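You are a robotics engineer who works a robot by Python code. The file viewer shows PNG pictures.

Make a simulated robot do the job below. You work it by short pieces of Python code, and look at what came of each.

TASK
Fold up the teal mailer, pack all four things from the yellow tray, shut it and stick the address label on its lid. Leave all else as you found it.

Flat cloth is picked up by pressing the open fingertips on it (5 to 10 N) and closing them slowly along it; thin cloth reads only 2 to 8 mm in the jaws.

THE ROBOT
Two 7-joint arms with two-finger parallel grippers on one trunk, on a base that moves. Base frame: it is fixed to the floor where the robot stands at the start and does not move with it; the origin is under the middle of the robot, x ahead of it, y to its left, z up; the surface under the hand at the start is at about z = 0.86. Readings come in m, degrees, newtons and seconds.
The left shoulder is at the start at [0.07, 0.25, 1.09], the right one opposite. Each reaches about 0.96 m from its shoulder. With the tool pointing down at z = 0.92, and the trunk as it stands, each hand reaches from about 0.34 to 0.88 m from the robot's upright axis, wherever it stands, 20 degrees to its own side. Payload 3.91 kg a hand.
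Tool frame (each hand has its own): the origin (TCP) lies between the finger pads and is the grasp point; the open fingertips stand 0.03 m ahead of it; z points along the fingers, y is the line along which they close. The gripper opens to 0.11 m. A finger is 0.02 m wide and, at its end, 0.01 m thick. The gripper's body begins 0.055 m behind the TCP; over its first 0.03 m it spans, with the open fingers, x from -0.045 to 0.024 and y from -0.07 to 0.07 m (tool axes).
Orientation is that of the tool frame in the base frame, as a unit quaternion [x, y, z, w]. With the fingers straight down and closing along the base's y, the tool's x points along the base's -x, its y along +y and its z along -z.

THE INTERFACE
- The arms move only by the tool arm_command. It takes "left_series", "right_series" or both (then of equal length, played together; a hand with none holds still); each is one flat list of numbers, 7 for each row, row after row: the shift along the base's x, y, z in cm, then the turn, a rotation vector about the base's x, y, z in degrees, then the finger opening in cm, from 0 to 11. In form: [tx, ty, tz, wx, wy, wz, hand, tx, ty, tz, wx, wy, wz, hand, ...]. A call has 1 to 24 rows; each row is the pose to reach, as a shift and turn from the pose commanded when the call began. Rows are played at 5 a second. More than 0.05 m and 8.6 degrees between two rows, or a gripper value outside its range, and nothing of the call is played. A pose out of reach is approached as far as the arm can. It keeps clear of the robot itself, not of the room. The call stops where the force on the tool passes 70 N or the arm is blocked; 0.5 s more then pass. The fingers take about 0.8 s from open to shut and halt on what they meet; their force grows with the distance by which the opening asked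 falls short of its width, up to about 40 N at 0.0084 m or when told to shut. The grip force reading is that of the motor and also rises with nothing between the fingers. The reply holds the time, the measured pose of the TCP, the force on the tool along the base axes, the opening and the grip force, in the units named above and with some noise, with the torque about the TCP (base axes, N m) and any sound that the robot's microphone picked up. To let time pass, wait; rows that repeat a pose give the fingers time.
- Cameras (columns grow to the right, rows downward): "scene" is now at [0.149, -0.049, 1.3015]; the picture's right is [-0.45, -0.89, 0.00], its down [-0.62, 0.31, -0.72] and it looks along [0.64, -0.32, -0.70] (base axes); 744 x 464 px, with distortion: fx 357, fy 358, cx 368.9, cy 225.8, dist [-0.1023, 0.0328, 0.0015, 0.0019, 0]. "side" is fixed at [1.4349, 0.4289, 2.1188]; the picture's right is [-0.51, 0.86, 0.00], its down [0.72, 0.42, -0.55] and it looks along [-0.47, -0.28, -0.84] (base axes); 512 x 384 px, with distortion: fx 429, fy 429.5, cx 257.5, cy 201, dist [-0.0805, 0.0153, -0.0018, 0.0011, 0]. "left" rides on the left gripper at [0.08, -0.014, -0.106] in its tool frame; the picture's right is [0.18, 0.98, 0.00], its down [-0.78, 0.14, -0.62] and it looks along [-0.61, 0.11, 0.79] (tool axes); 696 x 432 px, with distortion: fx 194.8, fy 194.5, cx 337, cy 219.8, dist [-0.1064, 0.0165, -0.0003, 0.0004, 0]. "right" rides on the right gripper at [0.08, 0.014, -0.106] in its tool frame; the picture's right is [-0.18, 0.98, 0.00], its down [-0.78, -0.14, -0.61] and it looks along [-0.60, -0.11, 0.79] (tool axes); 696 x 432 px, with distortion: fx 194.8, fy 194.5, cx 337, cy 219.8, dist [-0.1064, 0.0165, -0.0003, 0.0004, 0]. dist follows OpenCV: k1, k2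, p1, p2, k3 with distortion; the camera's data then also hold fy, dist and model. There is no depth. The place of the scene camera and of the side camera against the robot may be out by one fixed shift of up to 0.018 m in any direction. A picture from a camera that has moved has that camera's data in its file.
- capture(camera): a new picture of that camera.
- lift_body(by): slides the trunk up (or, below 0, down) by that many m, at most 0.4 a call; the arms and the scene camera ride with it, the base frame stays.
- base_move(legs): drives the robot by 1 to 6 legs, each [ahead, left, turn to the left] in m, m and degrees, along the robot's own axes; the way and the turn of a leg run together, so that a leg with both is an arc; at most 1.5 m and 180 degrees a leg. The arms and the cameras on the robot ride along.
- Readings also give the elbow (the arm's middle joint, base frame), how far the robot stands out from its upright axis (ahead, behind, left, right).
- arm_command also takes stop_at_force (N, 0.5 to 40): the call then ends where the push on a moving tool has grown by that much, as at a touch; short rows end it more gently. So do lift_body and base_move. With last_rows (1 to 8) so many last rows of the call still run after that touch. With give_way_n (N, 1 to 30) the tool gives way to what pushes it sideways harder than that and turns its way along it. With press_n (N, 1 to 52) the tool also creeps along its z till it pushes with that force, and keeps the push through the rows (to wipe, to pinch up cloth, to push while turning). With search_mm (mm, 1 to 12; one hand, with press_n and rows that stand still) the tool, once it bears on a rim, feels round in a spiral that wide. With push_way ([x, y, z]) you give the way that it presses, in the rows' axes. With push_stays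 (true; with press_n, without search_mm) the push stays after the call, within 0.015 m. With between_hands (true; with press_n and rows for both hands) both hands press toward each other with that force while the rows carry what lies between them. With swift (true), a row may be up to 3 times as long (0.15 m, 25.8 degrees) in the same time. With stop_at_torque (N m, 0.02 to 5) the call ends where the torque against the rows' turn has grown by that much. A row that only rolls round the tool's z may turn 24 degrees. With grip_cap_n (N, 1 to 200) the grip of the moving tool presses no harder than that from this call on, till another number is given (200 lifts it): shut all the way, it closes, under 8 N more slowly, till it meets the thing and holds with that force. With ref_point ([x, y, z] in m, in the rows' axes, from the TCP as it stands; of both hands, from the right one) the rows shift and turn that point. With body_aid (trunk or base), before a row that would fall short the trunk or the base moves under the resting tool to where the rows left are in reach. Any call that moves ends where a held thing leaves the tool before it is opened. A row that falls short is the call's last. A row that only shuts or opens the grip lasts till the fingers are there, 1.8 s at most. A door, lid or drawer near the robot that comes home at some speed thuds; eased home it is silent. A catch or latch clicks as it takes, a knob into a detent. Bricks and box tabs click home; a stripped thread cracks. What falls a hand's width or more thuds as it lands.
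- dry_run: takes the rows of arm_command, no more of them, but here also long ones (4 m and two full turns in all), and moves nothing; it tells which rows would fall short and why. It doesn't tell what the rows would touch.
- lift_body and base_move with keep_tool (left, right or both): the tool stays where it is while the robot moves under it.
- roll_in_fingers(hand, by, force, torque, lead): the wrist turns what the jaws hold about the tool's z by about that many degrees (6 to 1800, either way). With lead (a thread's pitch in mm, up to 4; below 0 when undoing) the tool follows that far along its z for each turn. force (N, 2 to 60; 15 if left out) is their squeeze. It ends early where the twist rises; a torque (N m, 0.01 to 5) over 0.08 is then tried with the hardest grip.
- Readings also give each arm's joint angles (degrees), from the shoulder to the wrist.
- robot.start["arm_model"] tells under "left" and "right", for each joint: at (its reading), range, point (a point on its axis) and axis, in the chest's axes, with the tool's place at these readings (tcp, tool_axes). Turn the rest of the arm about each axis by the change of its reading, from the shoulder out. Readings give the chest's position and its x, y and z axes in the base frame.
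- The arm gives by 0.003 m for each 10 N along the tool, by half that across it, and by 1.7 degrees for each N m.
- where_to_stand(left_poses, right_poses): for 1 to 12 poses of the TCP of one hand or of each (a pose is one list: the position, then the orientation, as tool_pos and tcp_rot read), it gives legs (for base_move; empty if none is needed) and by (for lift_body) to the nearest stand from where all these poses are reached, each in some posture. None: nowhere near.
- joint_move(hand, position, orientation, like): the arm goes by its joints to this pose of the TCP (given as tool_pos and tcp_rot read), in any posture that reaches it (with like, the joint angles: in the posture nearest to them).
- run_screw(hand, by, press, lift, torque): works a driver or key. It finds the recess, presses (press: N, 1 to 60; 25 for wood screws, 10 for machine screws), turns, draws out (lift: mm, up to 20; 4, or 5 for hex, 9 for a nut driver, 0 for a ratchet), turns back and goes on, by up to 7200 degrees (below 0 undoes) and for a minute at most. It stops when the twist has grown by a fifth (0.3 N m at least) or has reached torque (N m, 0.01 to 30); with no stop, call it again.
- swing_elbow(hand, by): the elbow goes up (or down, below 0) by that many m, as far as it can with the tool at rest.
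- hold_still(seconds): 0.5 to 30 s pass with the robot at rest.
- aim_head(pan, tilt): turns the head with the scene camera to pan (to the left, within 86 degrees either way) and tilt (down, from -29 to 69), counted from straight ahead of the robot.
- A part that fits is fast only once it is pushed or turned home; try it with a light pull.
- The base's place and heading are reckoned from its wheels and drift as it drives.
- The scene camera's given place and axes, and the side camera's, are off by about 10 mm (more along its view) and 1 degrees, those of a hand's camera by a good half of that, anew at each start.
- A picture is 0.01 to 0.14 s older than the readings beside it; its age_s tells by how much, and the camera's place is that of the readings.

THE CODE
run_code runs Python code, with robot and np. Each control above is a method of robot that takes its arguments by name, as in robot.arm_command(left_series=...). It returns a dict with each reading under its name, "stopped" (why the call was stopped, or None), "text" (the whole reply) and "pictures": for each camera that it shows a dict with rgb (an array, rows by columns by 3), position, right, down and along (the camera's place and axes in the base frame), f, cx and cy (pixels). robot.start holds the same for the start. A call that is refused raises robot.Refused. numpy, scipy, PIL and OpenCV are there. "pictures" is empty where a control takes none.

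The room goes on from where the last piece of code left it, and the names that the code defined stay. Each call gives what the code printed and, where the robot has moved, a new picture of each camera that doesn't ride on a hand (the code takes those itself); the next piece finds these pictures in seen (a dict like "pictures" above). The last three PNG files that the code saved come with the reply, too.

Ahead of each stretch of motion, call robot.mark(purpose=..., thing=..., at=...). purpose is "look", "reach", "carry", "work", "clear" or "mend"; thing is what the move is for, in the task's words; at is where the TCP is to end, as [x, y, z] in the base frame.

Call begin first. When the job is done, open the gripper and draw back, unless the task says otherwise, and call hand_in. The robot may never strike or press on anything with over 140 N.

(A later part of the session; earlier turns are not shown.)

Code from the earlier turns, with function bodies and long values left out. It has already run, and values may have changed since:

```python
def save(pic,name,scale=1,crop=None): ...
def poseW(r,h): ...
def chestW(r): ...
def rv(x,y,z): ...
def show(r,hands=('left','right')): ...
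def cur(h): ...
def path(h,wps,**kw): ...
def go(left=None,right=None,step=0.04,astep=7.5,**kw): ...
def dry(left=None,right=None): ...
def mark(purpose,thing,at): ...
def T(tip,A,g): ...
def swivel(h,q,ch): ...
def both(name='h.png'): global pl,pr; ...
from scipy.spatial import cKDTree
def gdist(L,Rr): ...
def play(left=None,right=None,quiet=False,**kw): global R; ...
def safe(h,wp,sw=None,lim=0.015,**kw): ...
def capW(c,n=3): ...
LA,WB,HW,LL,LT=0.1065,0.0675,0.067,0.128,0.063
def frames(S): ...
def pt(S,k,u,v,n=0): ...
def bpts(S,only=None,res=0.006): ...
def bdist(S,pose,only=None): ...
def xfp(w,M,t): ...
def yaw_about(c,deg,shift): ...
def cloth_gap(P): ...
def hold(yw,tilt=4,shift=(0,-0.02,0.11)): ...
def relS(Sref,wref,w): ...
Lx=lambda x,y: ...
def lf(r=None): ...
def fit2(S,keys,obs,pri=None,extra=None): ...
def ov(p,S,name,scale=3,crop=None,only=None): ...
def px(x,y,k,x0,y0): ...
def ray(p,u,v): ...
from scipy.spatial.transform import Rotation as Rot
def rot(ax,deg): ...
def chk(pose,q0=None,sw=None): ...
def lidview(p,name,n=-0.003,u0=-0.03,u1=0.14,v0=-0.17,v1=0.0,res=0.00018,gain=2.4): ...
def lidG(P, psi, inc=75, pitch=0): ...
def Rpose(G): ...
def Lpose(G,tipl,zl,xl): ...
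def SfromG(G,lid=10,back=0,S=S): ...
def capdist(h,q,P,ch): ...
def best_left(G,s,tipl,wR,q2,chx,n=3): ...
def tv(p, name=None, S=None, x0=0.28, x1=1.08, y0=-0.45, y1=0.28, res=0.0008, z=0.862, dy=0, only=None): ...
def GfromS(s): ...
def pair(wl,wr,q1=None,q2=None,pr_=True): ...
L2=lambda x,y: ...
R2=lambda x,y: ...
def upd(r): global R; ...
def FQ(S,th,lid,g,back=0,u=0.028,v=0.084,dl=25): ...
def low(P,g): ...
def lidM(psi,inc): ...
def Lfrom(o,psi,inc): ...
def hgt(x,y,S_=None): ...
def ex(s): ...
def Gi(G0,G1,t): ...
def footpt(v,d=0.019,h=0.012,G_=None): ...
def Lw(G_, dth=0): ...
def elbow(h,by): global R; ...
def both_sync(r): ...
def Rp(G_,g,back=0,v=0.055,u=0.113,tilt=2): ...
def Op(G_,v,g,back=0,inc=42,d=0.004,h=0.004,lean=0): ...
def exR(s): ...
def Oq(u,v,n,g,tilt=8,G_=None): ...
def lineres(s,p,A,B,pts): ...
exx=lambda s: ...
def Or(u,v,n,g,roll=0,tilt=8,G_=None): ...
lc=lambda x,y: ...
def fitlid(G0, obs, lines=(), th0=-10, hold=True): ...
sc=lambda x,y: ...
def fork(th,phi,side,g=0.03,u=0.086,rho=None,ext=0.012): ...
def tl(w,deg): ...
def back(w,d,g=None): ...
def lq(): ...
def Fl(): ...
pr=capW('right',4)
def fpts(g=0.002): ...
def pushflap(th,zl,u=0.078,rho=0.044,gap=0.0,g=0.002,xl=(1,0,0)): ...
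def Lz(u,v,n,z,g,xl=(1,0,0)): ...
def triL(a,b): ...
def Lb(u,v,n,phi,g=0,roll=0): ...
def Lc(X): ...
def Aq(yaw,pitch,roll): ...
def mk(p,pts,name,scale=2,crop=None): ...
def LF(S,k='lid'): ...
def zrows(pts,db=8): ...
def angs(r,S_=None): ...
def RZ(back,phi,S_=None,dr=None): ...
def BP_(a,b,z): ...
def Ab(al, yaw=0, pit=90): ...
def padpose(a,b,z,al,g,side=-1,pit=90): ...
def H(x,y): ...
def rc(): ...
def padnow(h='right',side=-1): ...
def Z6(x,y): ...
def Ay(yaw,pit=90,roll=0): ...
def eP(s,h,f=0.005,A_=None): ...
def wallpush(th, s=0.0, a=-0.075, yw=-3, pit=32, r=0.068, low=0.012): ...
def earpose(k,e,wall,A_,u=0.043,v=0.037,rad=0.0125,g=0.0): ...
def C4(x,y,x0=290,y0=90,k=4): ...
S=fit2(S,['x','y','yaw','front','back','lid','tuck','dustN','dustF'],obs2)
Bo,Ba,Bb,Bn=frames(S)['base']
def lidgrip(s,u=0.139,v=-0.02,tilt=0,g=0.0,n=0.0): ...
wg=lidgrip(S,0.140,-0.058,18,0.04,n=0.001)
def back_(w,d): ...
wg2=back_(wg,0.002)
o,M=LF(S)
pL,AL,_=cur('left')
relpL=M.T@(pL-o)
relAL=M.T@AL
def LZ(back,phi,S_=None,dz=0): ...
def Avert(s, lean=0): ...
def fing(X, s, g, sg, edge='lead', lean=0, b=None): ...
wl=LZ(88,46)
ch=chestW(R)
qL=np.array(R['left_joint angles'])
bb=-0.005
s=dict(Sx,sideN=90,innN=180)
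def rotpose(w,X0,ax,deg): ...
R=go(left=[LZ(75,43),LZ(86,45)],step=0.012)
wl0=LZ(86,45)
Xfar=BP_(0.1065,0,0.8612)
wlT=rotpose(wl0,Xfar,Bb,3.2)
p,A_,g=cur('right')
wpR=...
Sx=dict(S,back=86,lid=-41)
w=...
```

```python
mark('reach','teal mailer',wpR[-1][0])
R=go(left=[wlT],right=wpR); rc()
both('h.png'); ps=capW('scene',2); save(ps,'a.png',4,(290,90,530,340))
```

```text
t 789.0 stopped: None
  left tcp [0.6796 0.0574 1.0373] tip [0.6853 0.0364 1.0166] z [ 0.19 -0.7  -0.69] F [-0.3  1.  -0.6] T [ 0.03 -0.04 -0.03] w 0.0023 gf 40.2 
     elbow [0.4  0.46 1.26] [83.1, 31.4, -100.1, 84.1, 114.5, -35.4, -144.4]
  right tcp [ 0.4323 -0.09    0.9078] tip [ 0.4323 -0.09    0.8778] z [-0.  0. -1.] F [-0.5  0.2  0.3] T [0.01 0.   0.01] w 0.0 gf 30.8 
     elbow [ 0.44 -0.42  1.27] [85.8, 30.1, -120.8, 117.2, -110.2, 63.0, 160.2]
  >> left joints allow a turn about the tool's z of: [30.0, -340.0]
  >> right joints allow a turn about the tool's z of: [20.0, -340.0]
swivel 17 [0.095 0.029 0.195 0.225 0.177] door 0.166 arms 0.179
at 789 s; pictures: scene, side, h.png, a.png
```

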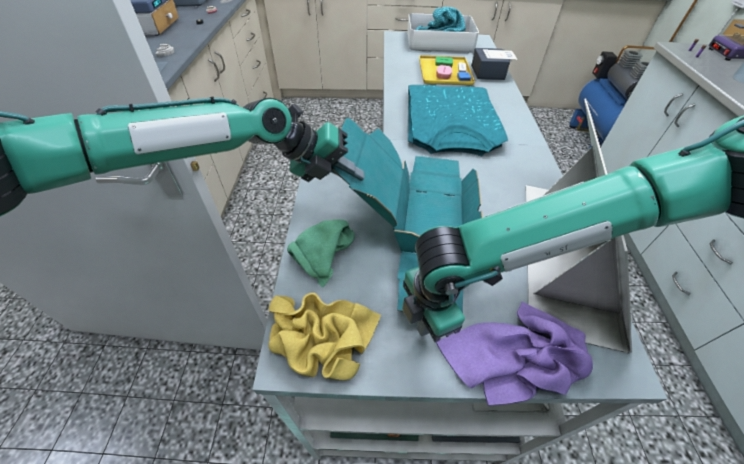

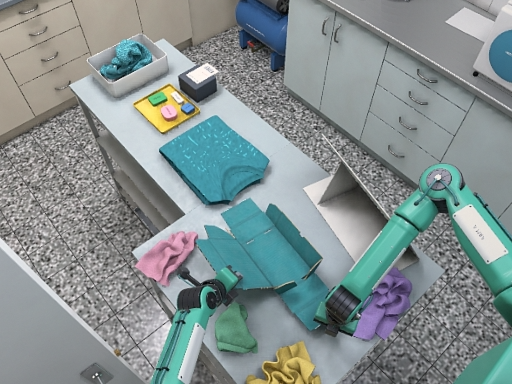

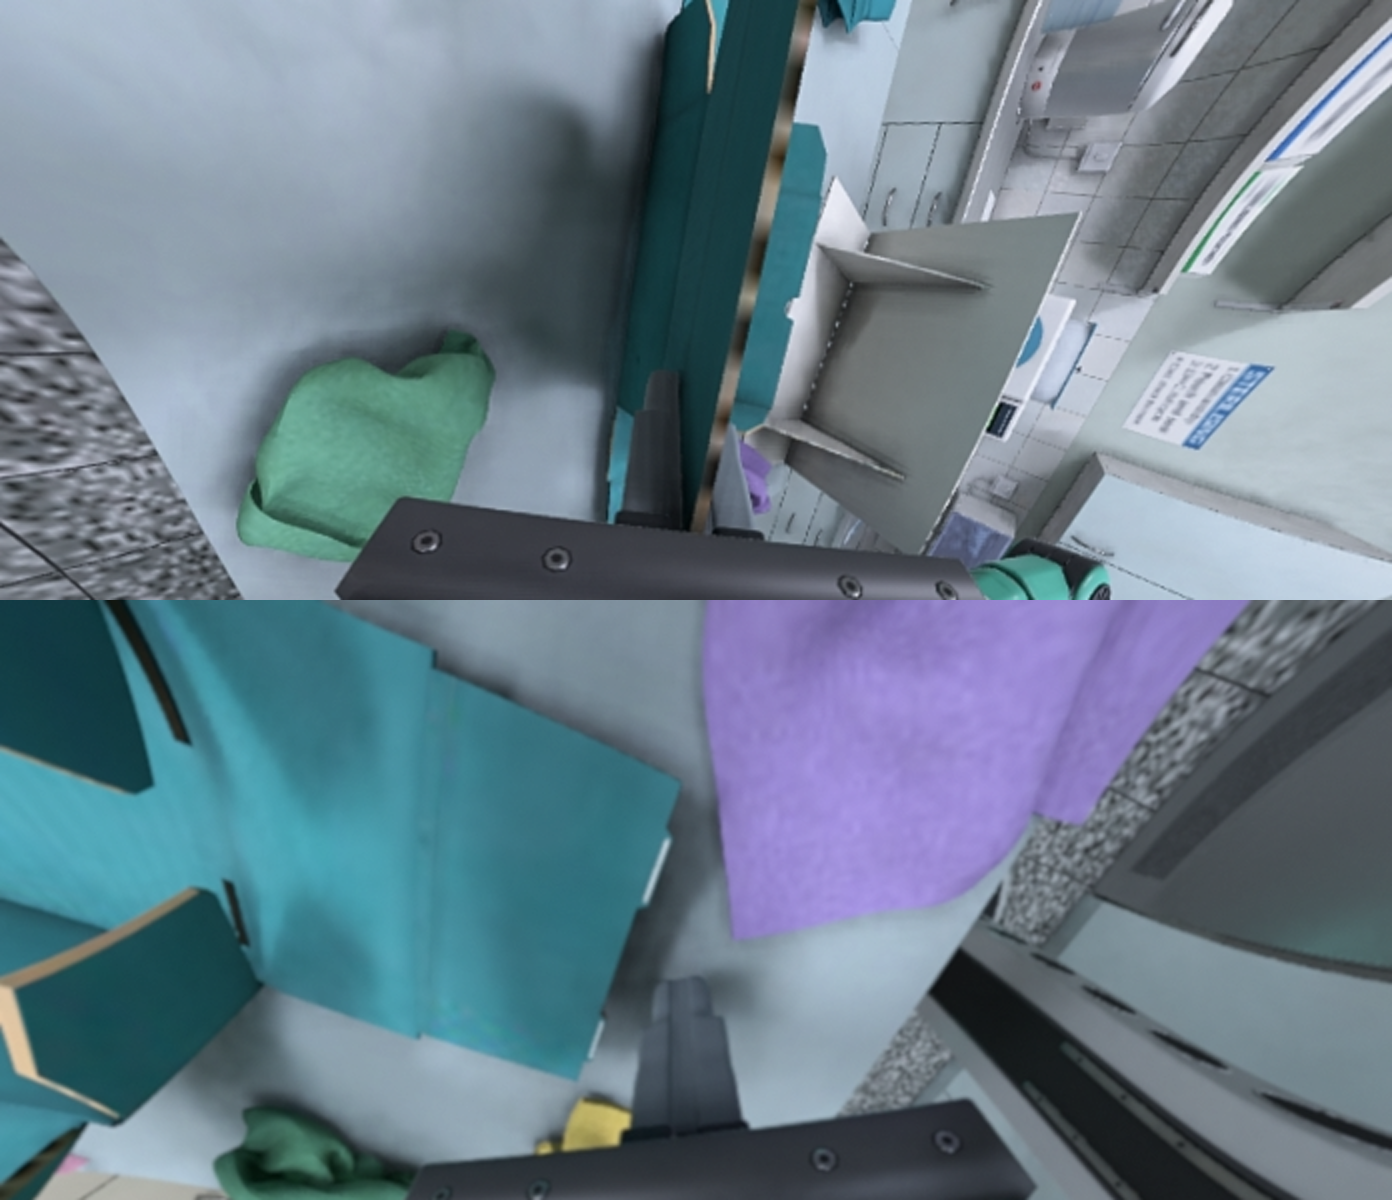

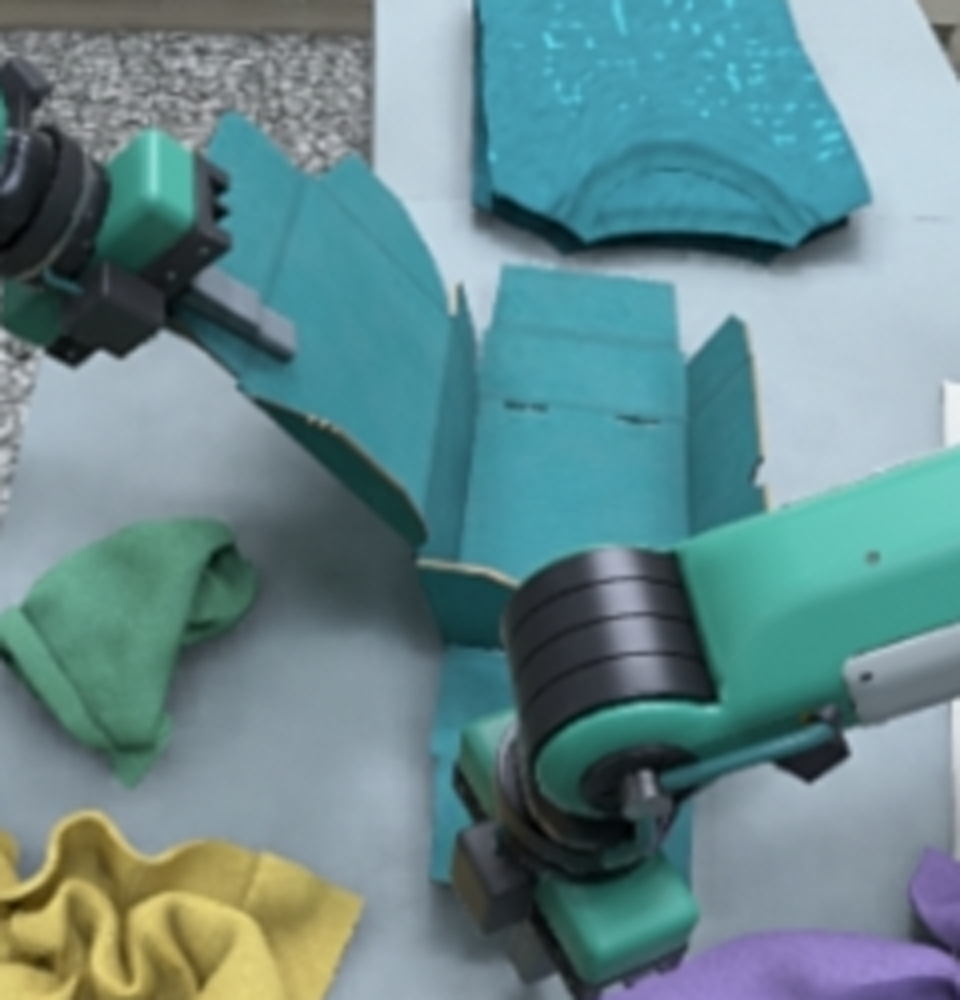

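```python
obs=[(pr,'innN',(0.066,-0.06,0),H(680,783),1),(pr,'innN',(0.066,0.06,0),H(578,1080),1),(pr,'sideN',(0.069,-0.067,0),H(437,652),1),(pr,'sideN',(0.069,0.067,0),H(420,1040),1),(pr,'base',(-LA,WB,0),H(262,983),1),
(ps,'lid',(0.128,0.1,0),C4(313,178),1),(ps,'lid',(0.128,-0.1,0),C4(238,386),1),(ps,'back',(0.067,-0.1045,0),C4(419,556),1),(ps,'base',(LA,-WB,0),C4(686,422),1),(ps,'innF',(0.066,0.06,0),C4(502,267),1),(ps,'innF',(0.066,-0.06,0),C4(674,285),1),(ps,'base',(-LA,WB,0),C4(444,645),1),(ps,'innN',(0.066,0.06,0),C4(432,880),1)]
def lidcon(s,w=300):
    o,M=LF(s); p,A_=poseW(R,'left'); return list((o+M@relpL-p)*w)+list(np.degrees(Rot.from_matrix(M@relAL@A_.T).as_rotvec())*1.0)
S0=dict(S)
S.update(back=76,lid=-31,pitch=3,z=0.867,tuck=0,sideF=3)
S=fit2(S,['x','y','z','yaw','pitch','roll','back','lid','sideN','sideF'],obs,extra=lidcon)
Bo,Ba,Bb,Bn=frames(S)['base']
print(pt(S,'innN',0.066,0,0),pt(S,'base',-LA,WB),pt(S,'base',-LA,-WB),pt(S,'base',LA,WB),pt(S,'base',LA,-WB))
ov(pr,S,'b.png',2); ov(ps,S,'a.png',4,(290,90,530,340))
```

```text
{'x': 0.706, 'y': -0.1334, 'z': 0.8685, 'yaw': -7.4439, 'pitch': 3.9994, 'roll': 1.4692, 'back': 74.4873, 'lid': -31.3677, 'sideN': -1.3874, 'sideF': 2.9668}
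res [ 1.2  0.2 -0.5 -0.7 -0.3 -0.7 -2.6 -1.1  0.8  1.8 -0.6 -1.6  0.4  1.8
 -0.1  0.7 -0.2  1.3  0.2 -0.7 -0.3  0.7 -1.1  1.1 -2.2  0.9  0.9 -0.4
  0.5 -0.1  0.9 -0.6]
[ 0.461  -0.1016  0.8823] [ 0.6094 -0.0529  0.8776] [ 0.5918 -0.1867  0.8742] [ 0.8202 -0.0802  0.8628] [ 0.8026 -0.214   0.8593]
at 789 s; pictures: b.png, a.png
```

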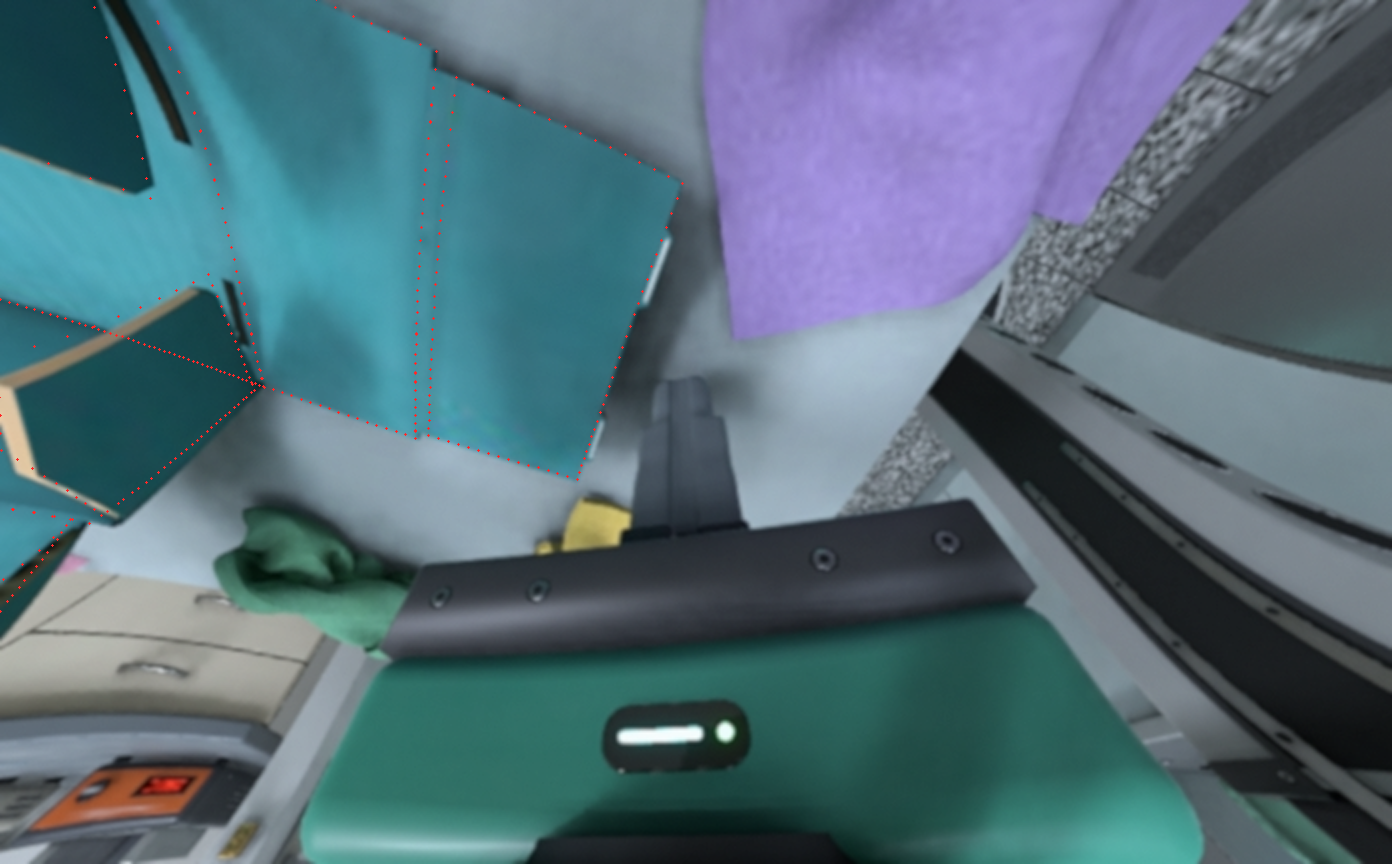

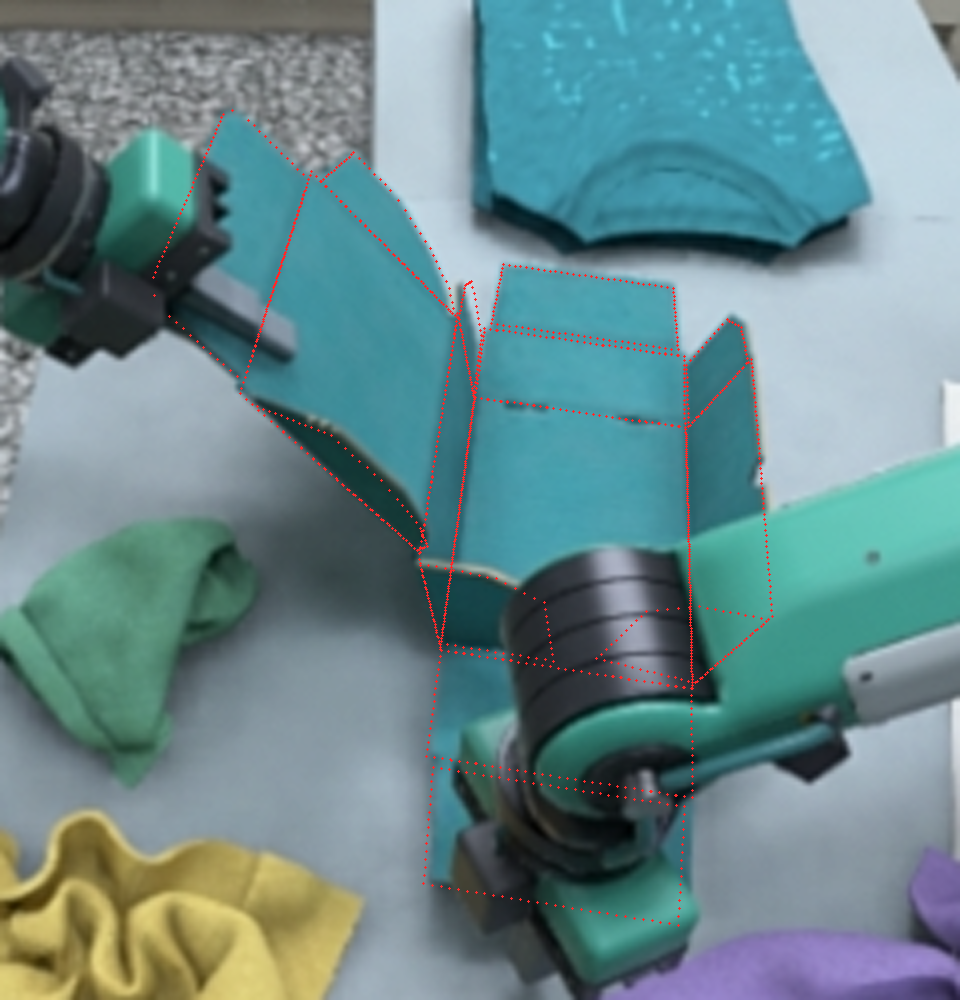

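```python
def edgepush(s,th,psi,it=0.005,yw=-58,low=0.014,e='N',b=0.0):
    s=dict(s); s['side'+e]=th; s['inn'+e]=psi
    X=pt(s,'inn'+e,0.066,b,-0.001); sg=1 if e=='N' else -1
    ah=np.array([np.cos(np.radians(s['yaw'])),np.sin(np.radians(s['yaw'])),0])*sg
    dl=np.radians(yw+90); d=0.007*(abs(np.cos(dl))+abs(np.sin(dl)))+0.003
    return T(X+ah*(it-d)-np.array([0,0,low]),Aq(s['yaw']+yw,90,0),0.0)
rows=[edgepush(S,-1,0,-0.008),edgepush(S,-1,0,0.0),edgepush(S,-1,0,0.004)]+[edgepush(S,th,ps_,0.005,yw) for th,ps_,yw in ((2,1,-58),(6,2,-58),(11,4,-58),(17,6,-59),(24,8,-61),(31,9,-63),(38,10,-66))]
dry(right=rows)
mark('work','teal mailer',rows[-1][0])
R=play(right=rows); show(R,['left']); rc()
both('h.png'); ps=capW('scene',2); pd=capW('side',3); save(pd,'a.png',6,(190,200,360,360))
```

```text
every row is in reach
t 791.5 stopped: None
  right tcp [ 0.5004 -0.1093  0.9943] tip [ 0.5003 -0.1092  0.9643] z [-0.    0.01 -1.  ] F [-0.6  0.6  0.1] T [0.   0.05 0.01] w 0.0 gf 30.6 
     elbow [ 0.43 -0.45  1.33] [94.7, 34.8, -115.3, 113.9, -95.7, 67.6, 154.6]
  >> right joints allow a turn about the tool's z of: [20.0, -320.0]
t 791.5 stopped: None
  left tcp [0.6806 0.0566 1.0383] tip [0.6866 0.0358 1.0176] z [ 0.2  -0.69 -0.69] F [ 1.4 -0.4 -0.9] T [ 0.03 -0.28  0.4 ] w 0.0023 gf 40.0 
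     elbow [0.4  0.46 1.27] [83.6, 31.4, -100.6, 84.5, 113.8, -34.7, -142.8]
  >> right joints allow a turn about the tool's z of: [20.0, -320.0]
swivel 17 [0.149 0.082 0.183 0.181 0.135] door 0.167 arms 0.122
at 792 s; pictures: scene, side, h.png, a.png
```

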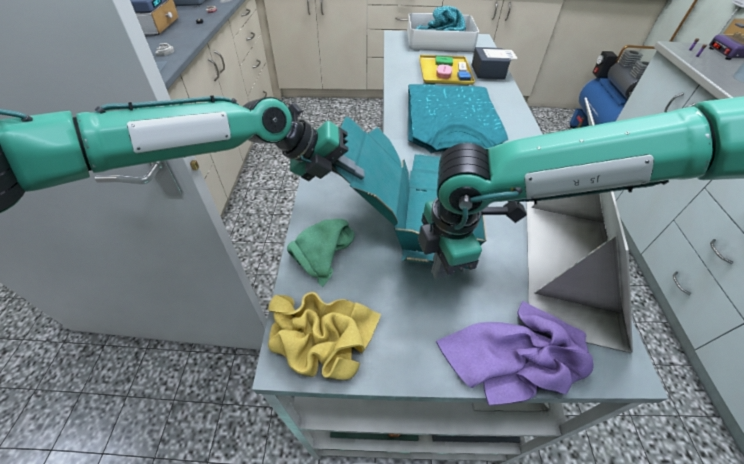

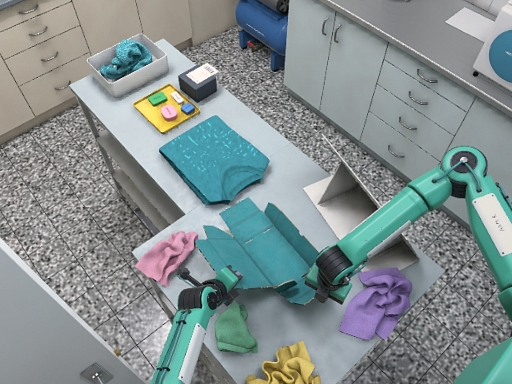

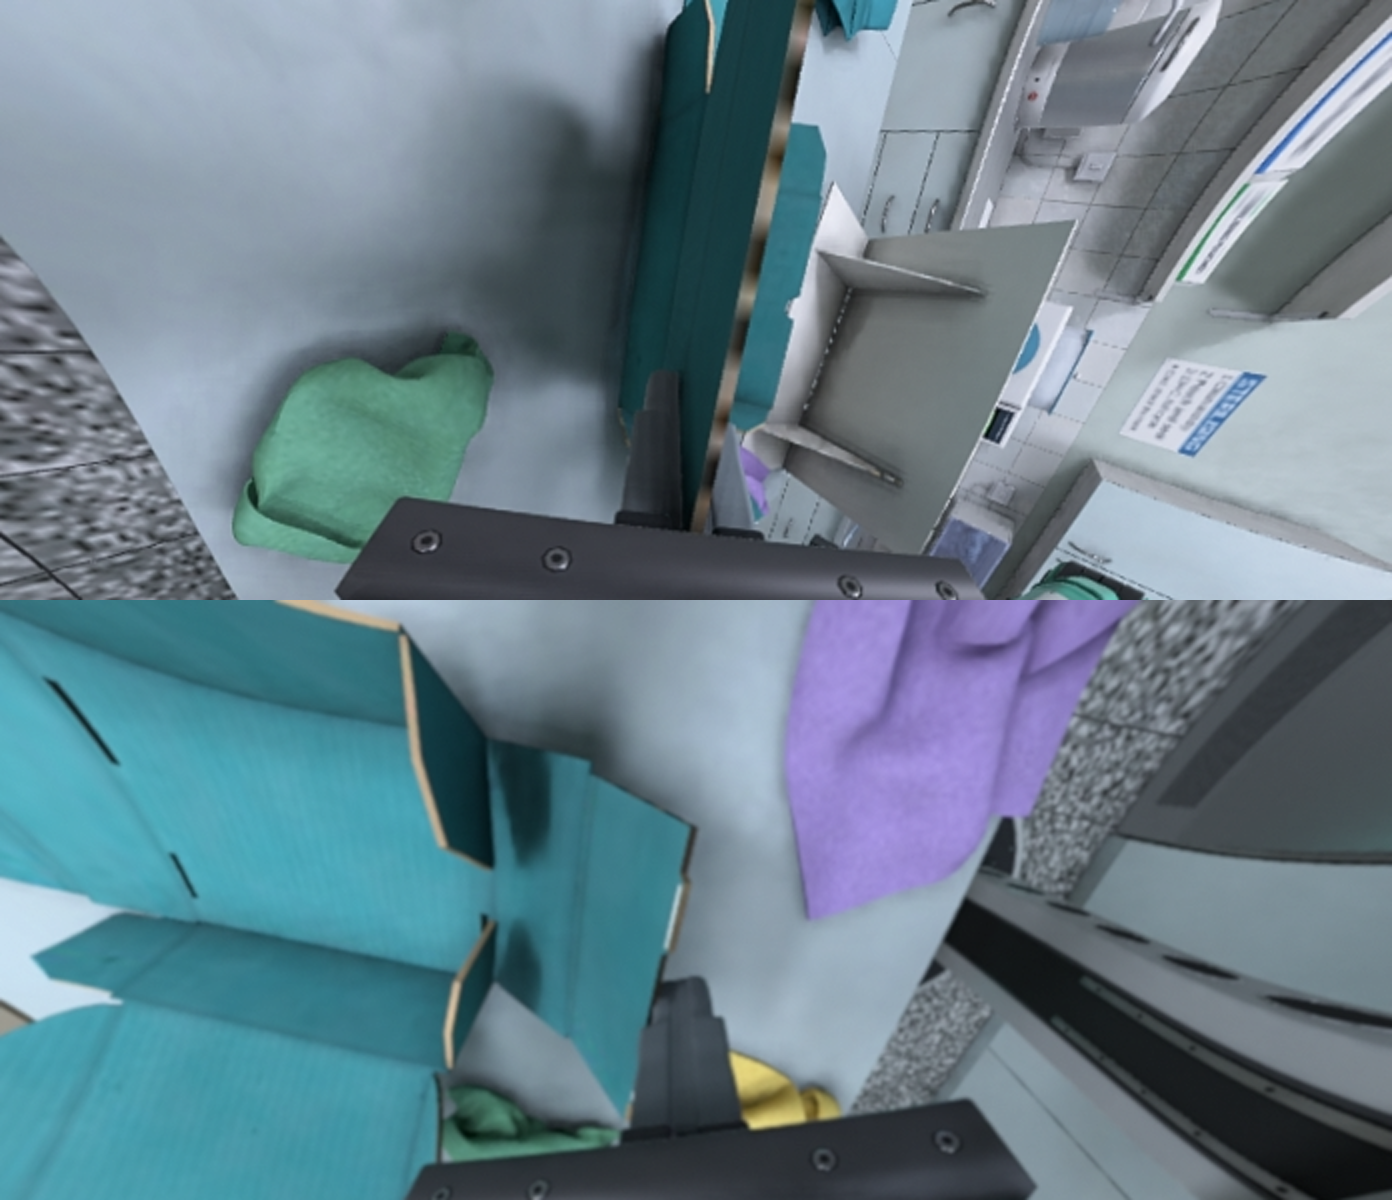

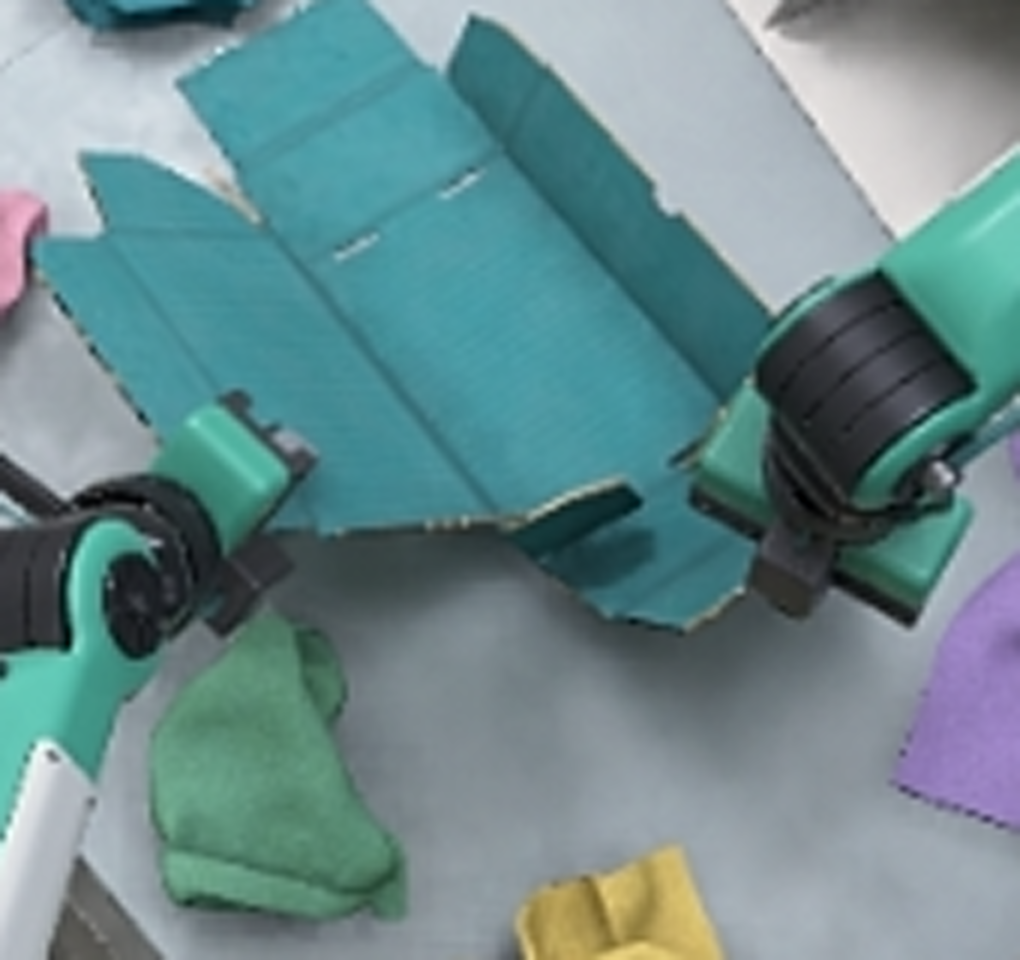

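```python
obs=[(pr,'innN',(0.066,-0.06,0),H(694,828),1),(pr,'innN',(0.066,0.06,0),H(629,1112),0.5),(pr,'sideN',(0.069,-0.067,0),H(591,762),1),(pr,'sideN',(0.069,0.067,0),H(571,1040),1),(pr,'base',(-LA,WB,0),H(497,983),1),(pr,'base',(-LA,-WB,0),H(490,738),1),
(pr,'front',(0.067,-0.1045,0),H(402,628),1),(pr,'back',(0.067,-0.1045,0),H(448,1070),1),(pr,'base',(LA,WB,0),H(194,921),1),(pr,'eFN',(0.063,0.047,0),H(441,846),1),(pr,'eBN',(0.063,0.047,0),H(493,922),0.5),(pr,'back',(0.067,0.1045,0),H(120,1000),1)]
S.update(sideN=30,innN=25)
S=fit2(S,['x','y','z','yaw','pitch','roll','back','lid','front','sideN','innN','eFN','eBN'],obs,extra=lidcon)
ov(pr,S,'b.png',2)
```

```text
{'x': 0.71, 'y': -0.1316, 'z': 0.8667, 'yaw': -5.4031, 'pitch': 2.5237, 'roll': 0.0184, 'back': 75.7505, 'lid': -30.3916, 'front': 64.3789, 'sideN': 35.1508, 'innN': 19.2883, 'eFN': 79.1043, 'eBN': 73.6304}
res [-0.2 -0.1  0.6  0.4 -0.7  0.4 -0.9 -3.7  1.3 -0.9  0.6  0.1  0.  -0.8
  2.5 -2.9  6.4  2.9  0.   1.1 -4.1 10.6 -4.9 -2.1 -1.5 -0.1 -0.9  0.4
 -0.6  0.6]
at 792 s; pictures: b.png
```

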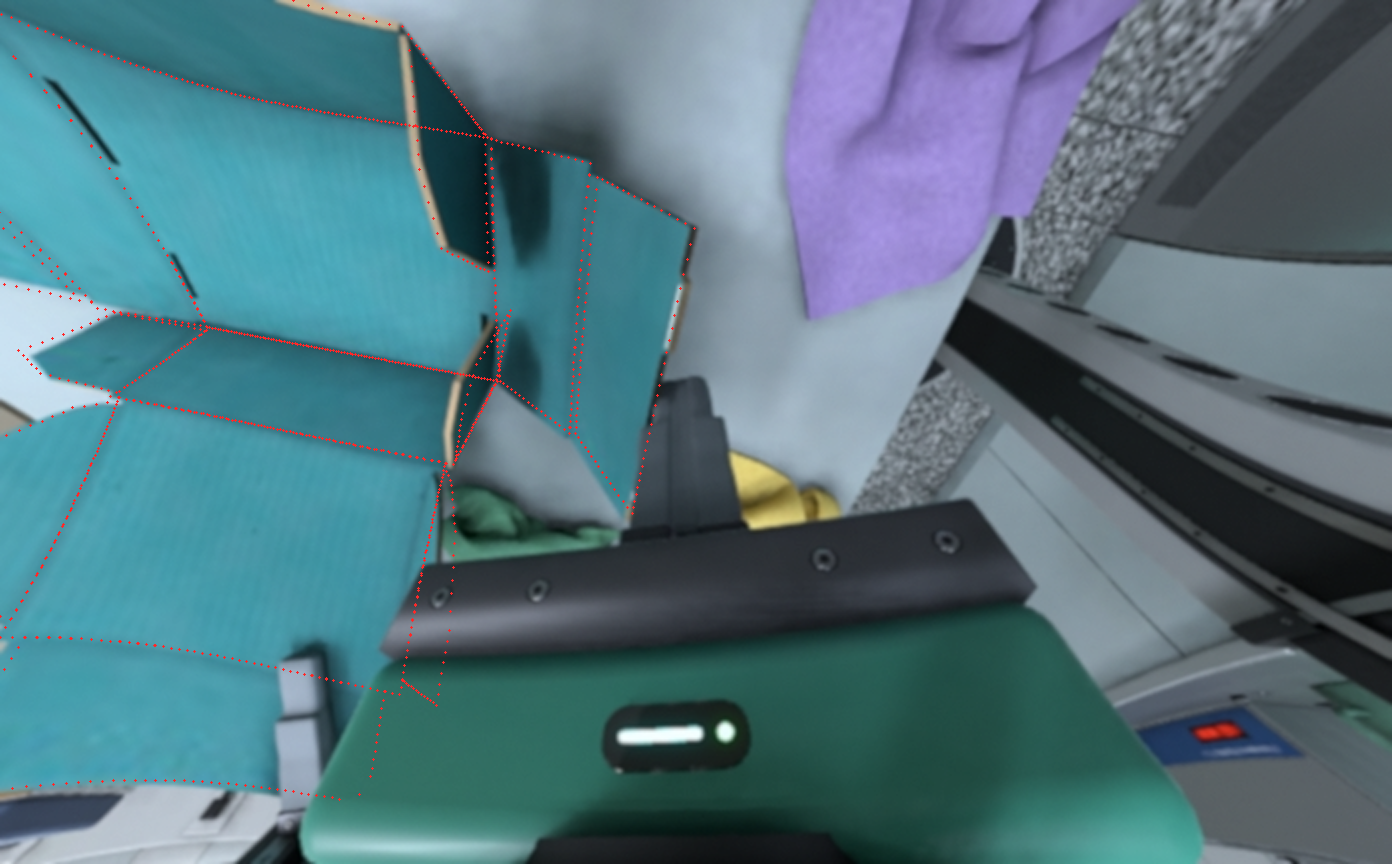

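```python
SB=dict(S); SB.update(x=0.7088,y=-0.1325,yaw=-6.0,z=0.8612,pitch=0,roll=0,back=88,lid=-43,sideF=0)
def facepush(s,th,psi,uc,it=0.003,yw=-90,e='N',b=0.0,g=0.0,lean=0):
    # vertical leading face; its lower edge at the height of the inner panel's point uc
    s=dict(s); s['side'+e]=th; s['inn'+e]=psi; sg=1 if e=='N' else -1
    ah=np.array([np.cos(np.radians(s['yaw'])),np.sin(np.radians(s['yaw'])),0])*sg
    X0=pt(s,'inn'+e,uc,b,-0.0015); X1=pt(s,'inn'+e,0.066,b,-0.0015); X=X0.copy()
    if X1[2]>X0[2] and (X1-X0)@ah<0: X+=ah*((X1-X0)@ah)
    dl=np.radians(yw+90); d=0.007*(abs(np.cos(dl))+abs(np.sin(dl)))+0.003
    return T(X+ah*(it-d-g/2),Aq(s['yaw']+yw,90,0),g)
print(cur('right')[0],facepush(S,35,19,0.048,yw=-66)[0])
wlA=(wl0[0]+np.array([0,0,-0.004]),wl0[1],0.0); wlB=(wl0[0]+np.array([0,0,-0.002])-0.015*Bb,wl0[1],0.0)
rr_=[facepush(SB,th,ps_,uc,yw=yw) for th,ps_,uc,yw in ((44,21,0.05,-68),(51,23,0.046,-71),(58,25,0.04,-75),(65,26,0.034,-79),(72,26,0.03,-83),(79,26,0.028,-87),(85,27,0.028,-90))]
ll_=path('left',[wlA],n=3)+[ (wlA[0]+(wlB[0]-wlA[0])*f,wlA[1],0.0) for f in (0.25,0.5,0.75,1.0)]
print(len(ll_),len(rr_))
for w in rr_: print(w[0].round(3),gdist(wlB,w))
dry(right=rr_)
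```

```text
[ 0.5004 -0.1093  0.9943] [ 0.4989 -0.1117  0.987 ]
7 7
[ 0.512 -0.112  0.989] 0.092
[ 0.529 -0.114  0.994] 0.089
[ 0.547 -0.115  0.995] 0.082
[ 0.564 -0.117  0.994] 0.082
[ 0.576 -0.119  0.993] 0.086
[ 0.588 -0.12   0.992] 0.089
[ 0.6   -0.121  0.992] 0.089
every row is in reach
at 792 s; pictures: scene, side
```

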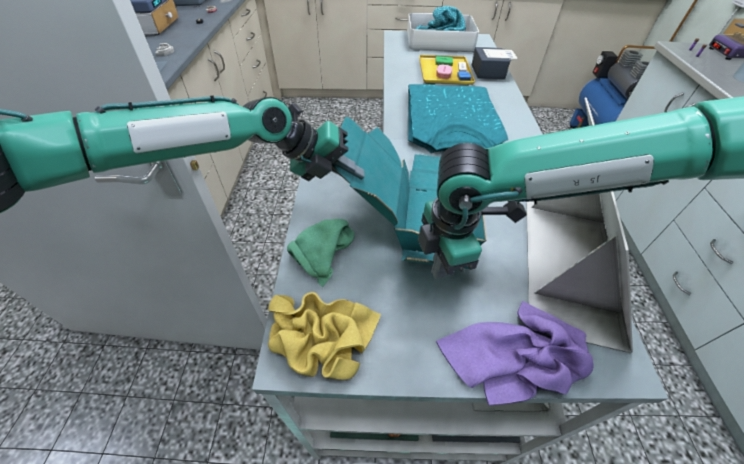

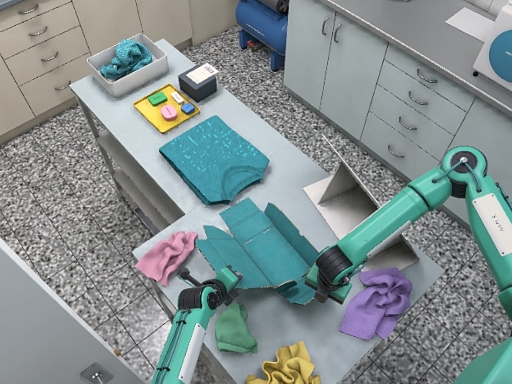

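```python
rr_=[]
for th,ps_,uc,yw,dz in ((43,21,0.053,-68,0.006),(50,23,0.053,-71,0.003),(57,25,0.05,-75,0),(64,26,0.044,-79,0),(71,26,0.037,-83,0),(78,26,0.031,-87,0),(85,27,0.028,-90,0)):
    w=facepush(SB,th,ps_,uc,yw=yw); rr_.append((w[0]+np.array([0,0,dz]),w[1],w[2]))
mark('work','teal mailer',rr_[-1][0])
R=play(left=ll_,right=rr_); rc()
both('h.png'); ps=capW('scene',2); pd=capW('side',3); save(pd,'a.png',6,(190,200,360,360)); save(ps,'b.png',4,(290,90,530,340))
```

```text
t 793.4 stopped: None
  left tcp [0.6698 0.0456 1.027 ] tip [0.6767 0.0246 1.0067] z [ 0.23 -0.7  -0.68] F [ 2.8 -0.1  1. ] T [-0.09 -0.51  0.29] w 0.0023 gf 40.0 
     elbow [0.4  0.46 1.26] [83.3, 31.4, -102.0, 87.4, 109.1, -30.3, -140.3]
  right tcp [ 0.5981 -0.1221  0.9902] tip [ 0.5981 -0.1222  0.9602] z [-0. -0. -1.] F [-2.1 -0.1  0.7] T [-0.04  0.04  0.  ] w 0.0 gf 30.9 
     elbow [ 0.44 -0.43  1.32] [93.6, 31.9, -113.3, 96.6, -89.5, 68.5, 162.3]
  >> left joints allow a turn about the tool's z of: [30.0, -350.0]
  >> right joints allow a turn about the tool's z of: [10.0, -330.0]
swivel 17 [0.135 0.083 0.192 0.206 0.134] door 0.18 arms 0.104
at 793 s; pictures: scene, side, h.png, a.png, b.png
```

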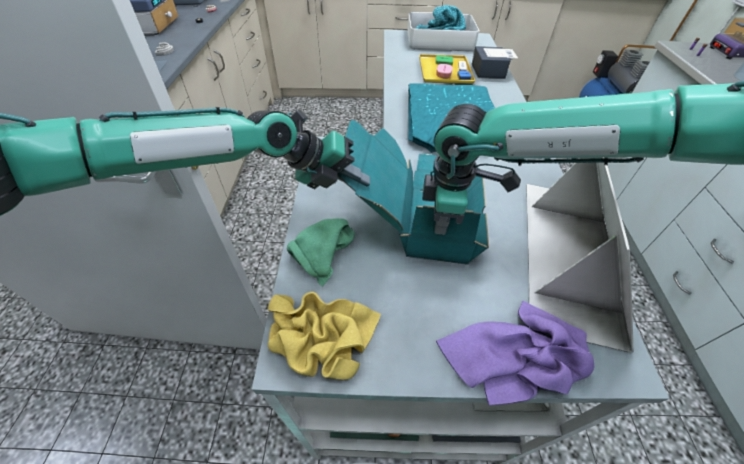

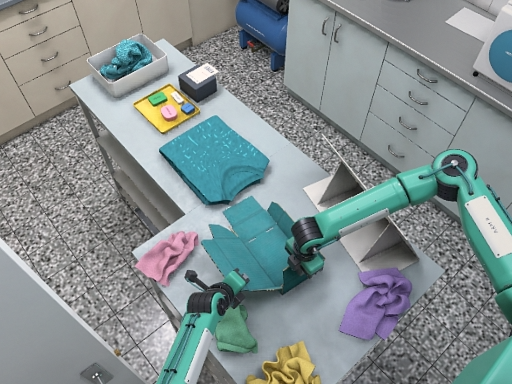

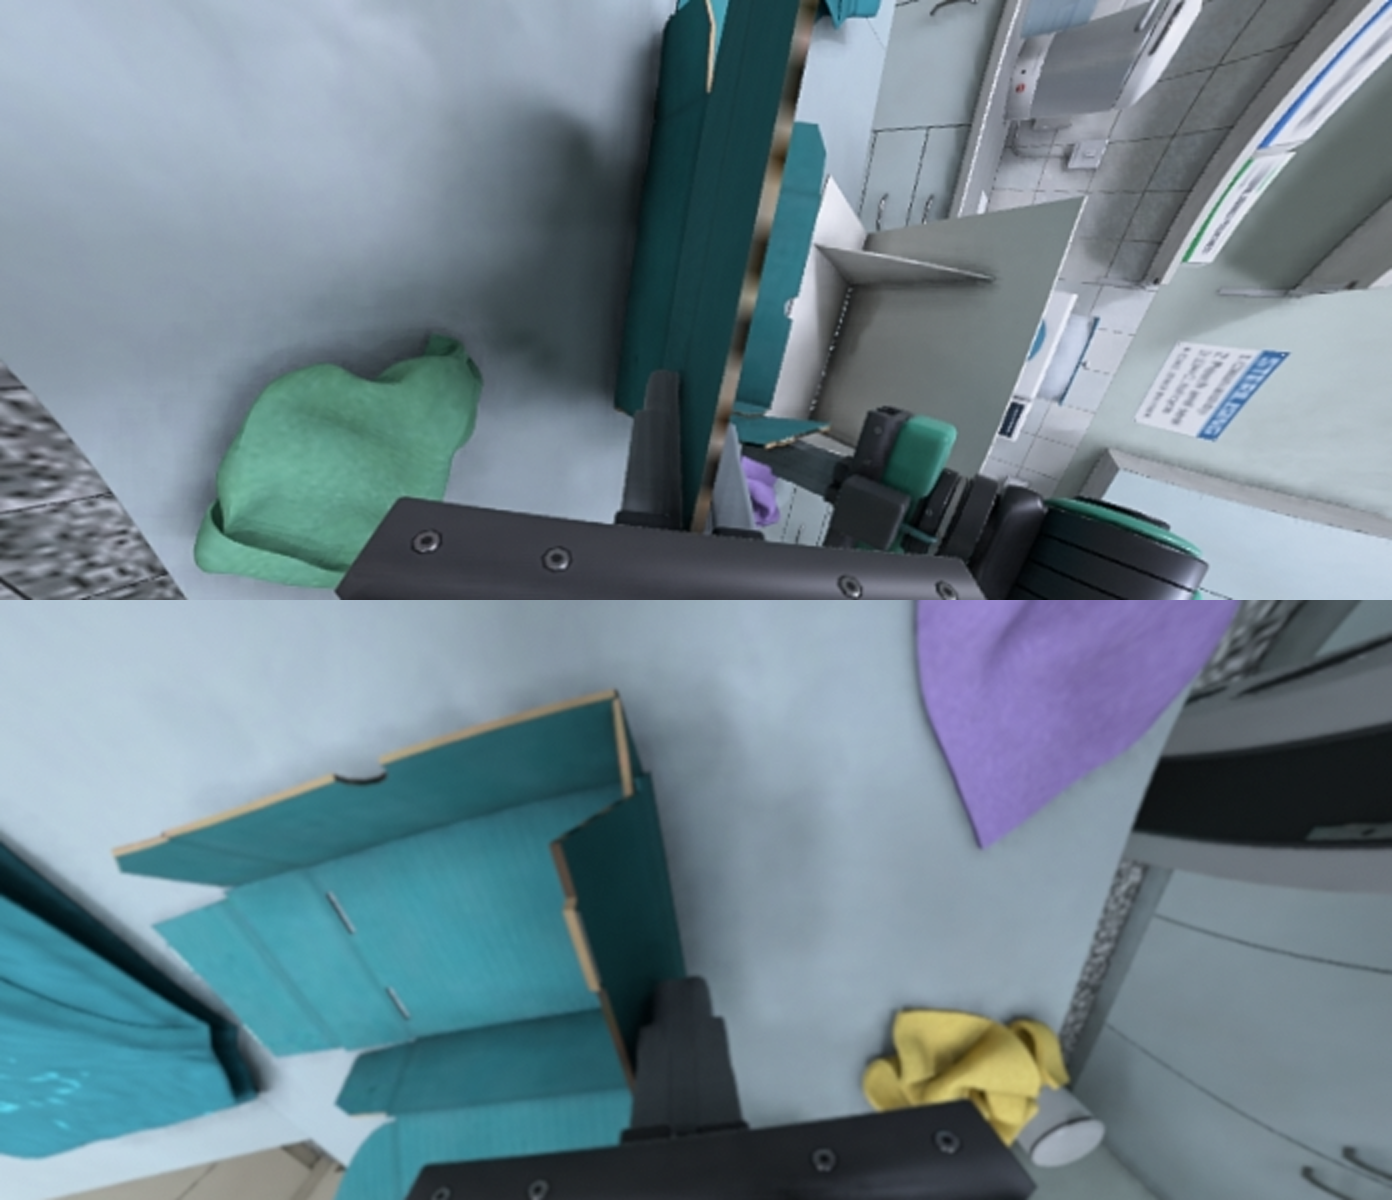

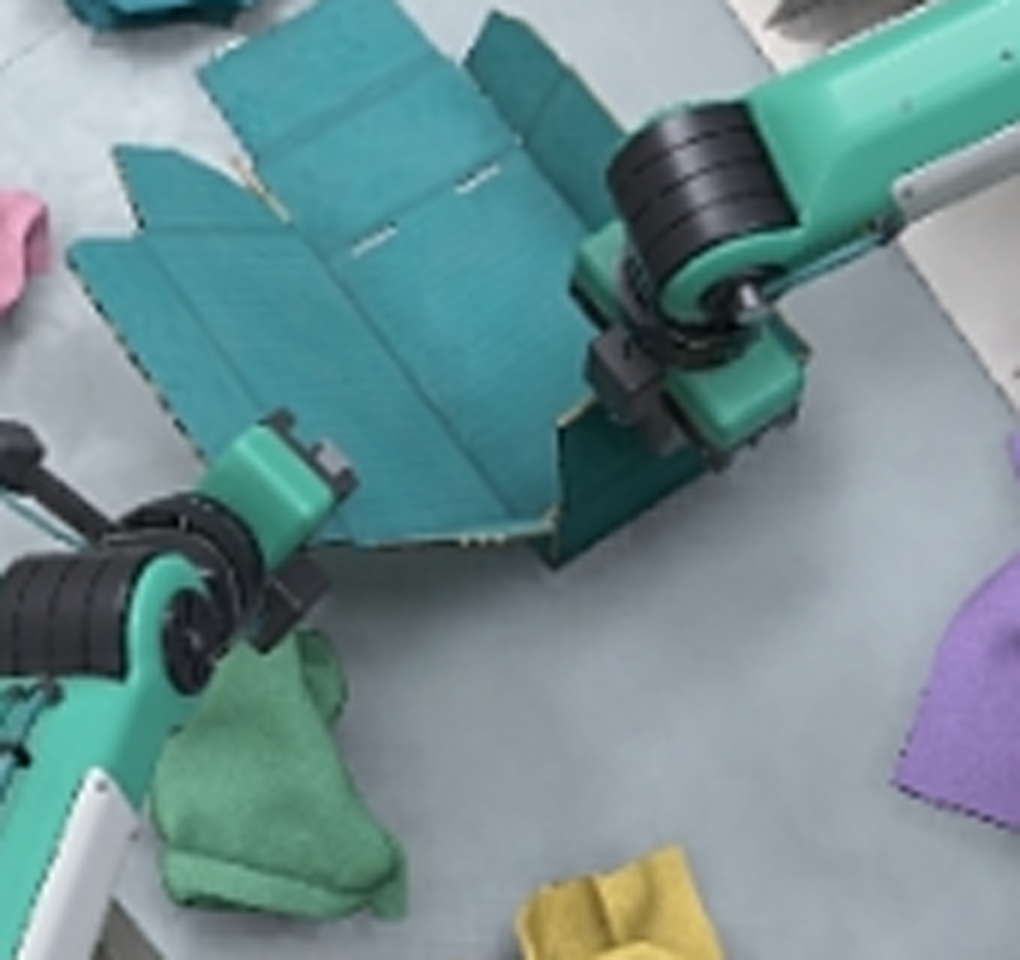

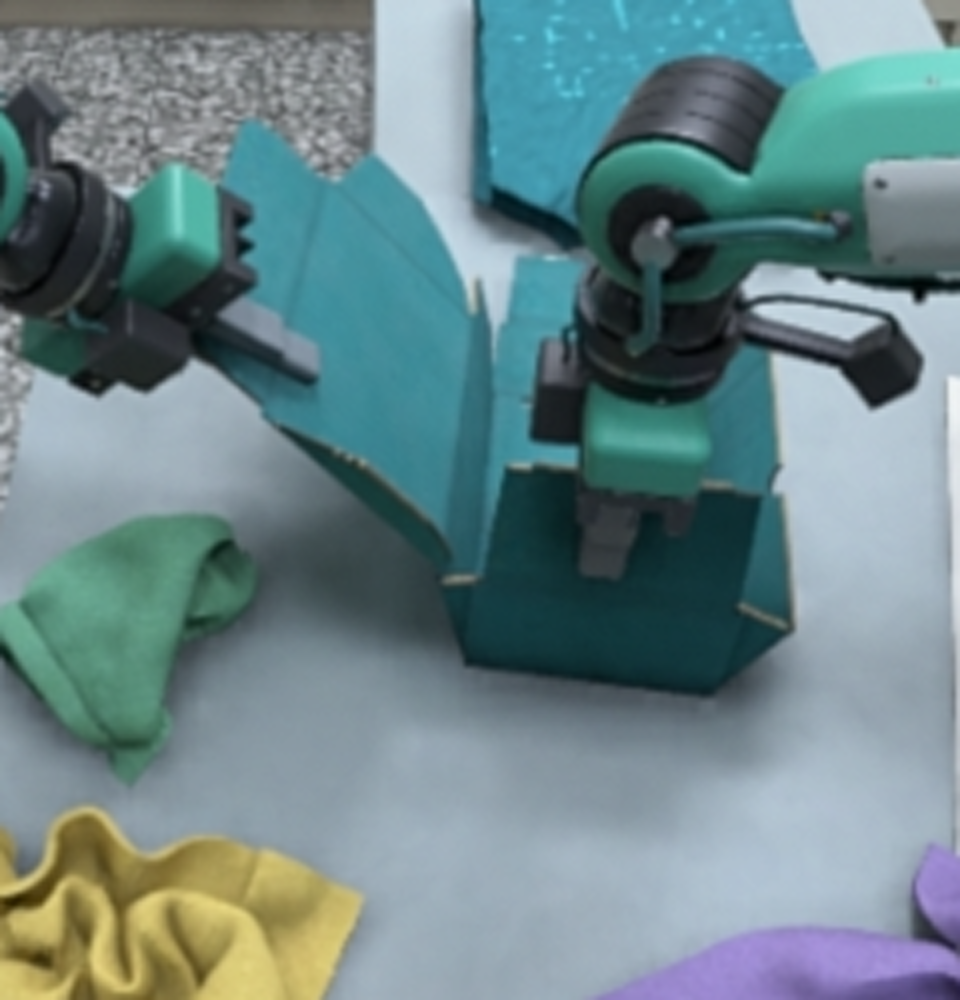

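```python
obs=[(pr,'innN',(0.066,-0.06,0),H(555,845),1),(pr,'sideN',(0.069,-0.067,-0.001),H(650,772),1),(pr,'front',(0.067,-0.1045,0),H(616,693),1),(pr,'front',(0.067,0.1045,0),H(165,836),1),(pr,'base',(LA,WB,0),H(412,1040),1),(pr,'back',(0.067,0.1045,0),H(390,1114),1),(pr,'innF',(0.066,-0.06,0),H(153,926),1),
(ps,'base',(-LA,WB,0),C4(463,663),1),(ps,'base',(-LA,-WB,0),C4(712,694),1),(ps,'innN',(0.066,0.06,0),C4(505,466),1),(ps,'innN',(0.066,-0.06,0),C4(757,493),1),(ps,'front',(0.067,-0.1045,0),C4(792,628),1),(ps,'back',(0.067,-0.1045,0),C4(443,579),1),(ps,'lid',(0.128,0.1,0),C4(337,182),1),(ps,'innF',(0.066,0.06,0),C4(515,256),1)]
S=dict(SB,sideN=83,innN=25,back=76,lid=-31,y=-0.147,eFN=88,eBN=88)
S=fit2(S,['x','y','z','yaw','pitch','roll','back','lid','front','sideN','innN'],obs,extra=lidcon)
Bo,Ba,Bb,Bn=frames(S)['base']
ov(pr,S,'b.png',2); ov(ps,S,'a.png',4,(290,90,530,340))
```

```text
{'x': 0.708, 'y': -0.1443, 'z': 0.8623, 'yaw': -6.5018, 'pitch': -0.4521, 'roll': -0.3926, 'back': 76.9095, 'lid': -30.9132, 'front': 66.8584, 'sideN': 87.0709, 'innN': 19.3683}
res [-0.4 -0.7  0.   1.   0.3 -0.1 -1.6  0.6  2.7 -1.3 -1.8 -0.4  0.9 -1.
 -0.6  0.1 -0.1 -0.1 -0.8  0.8 -0.   1.2 -0.5 -0.1 -0.5  0.8 -2.5 -1.4
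 -0.4 -0.6 -0.4 -0.4  0.4  0.5 -0.6 -0.1]
at 793 s; pictures: b.png, a.png
```

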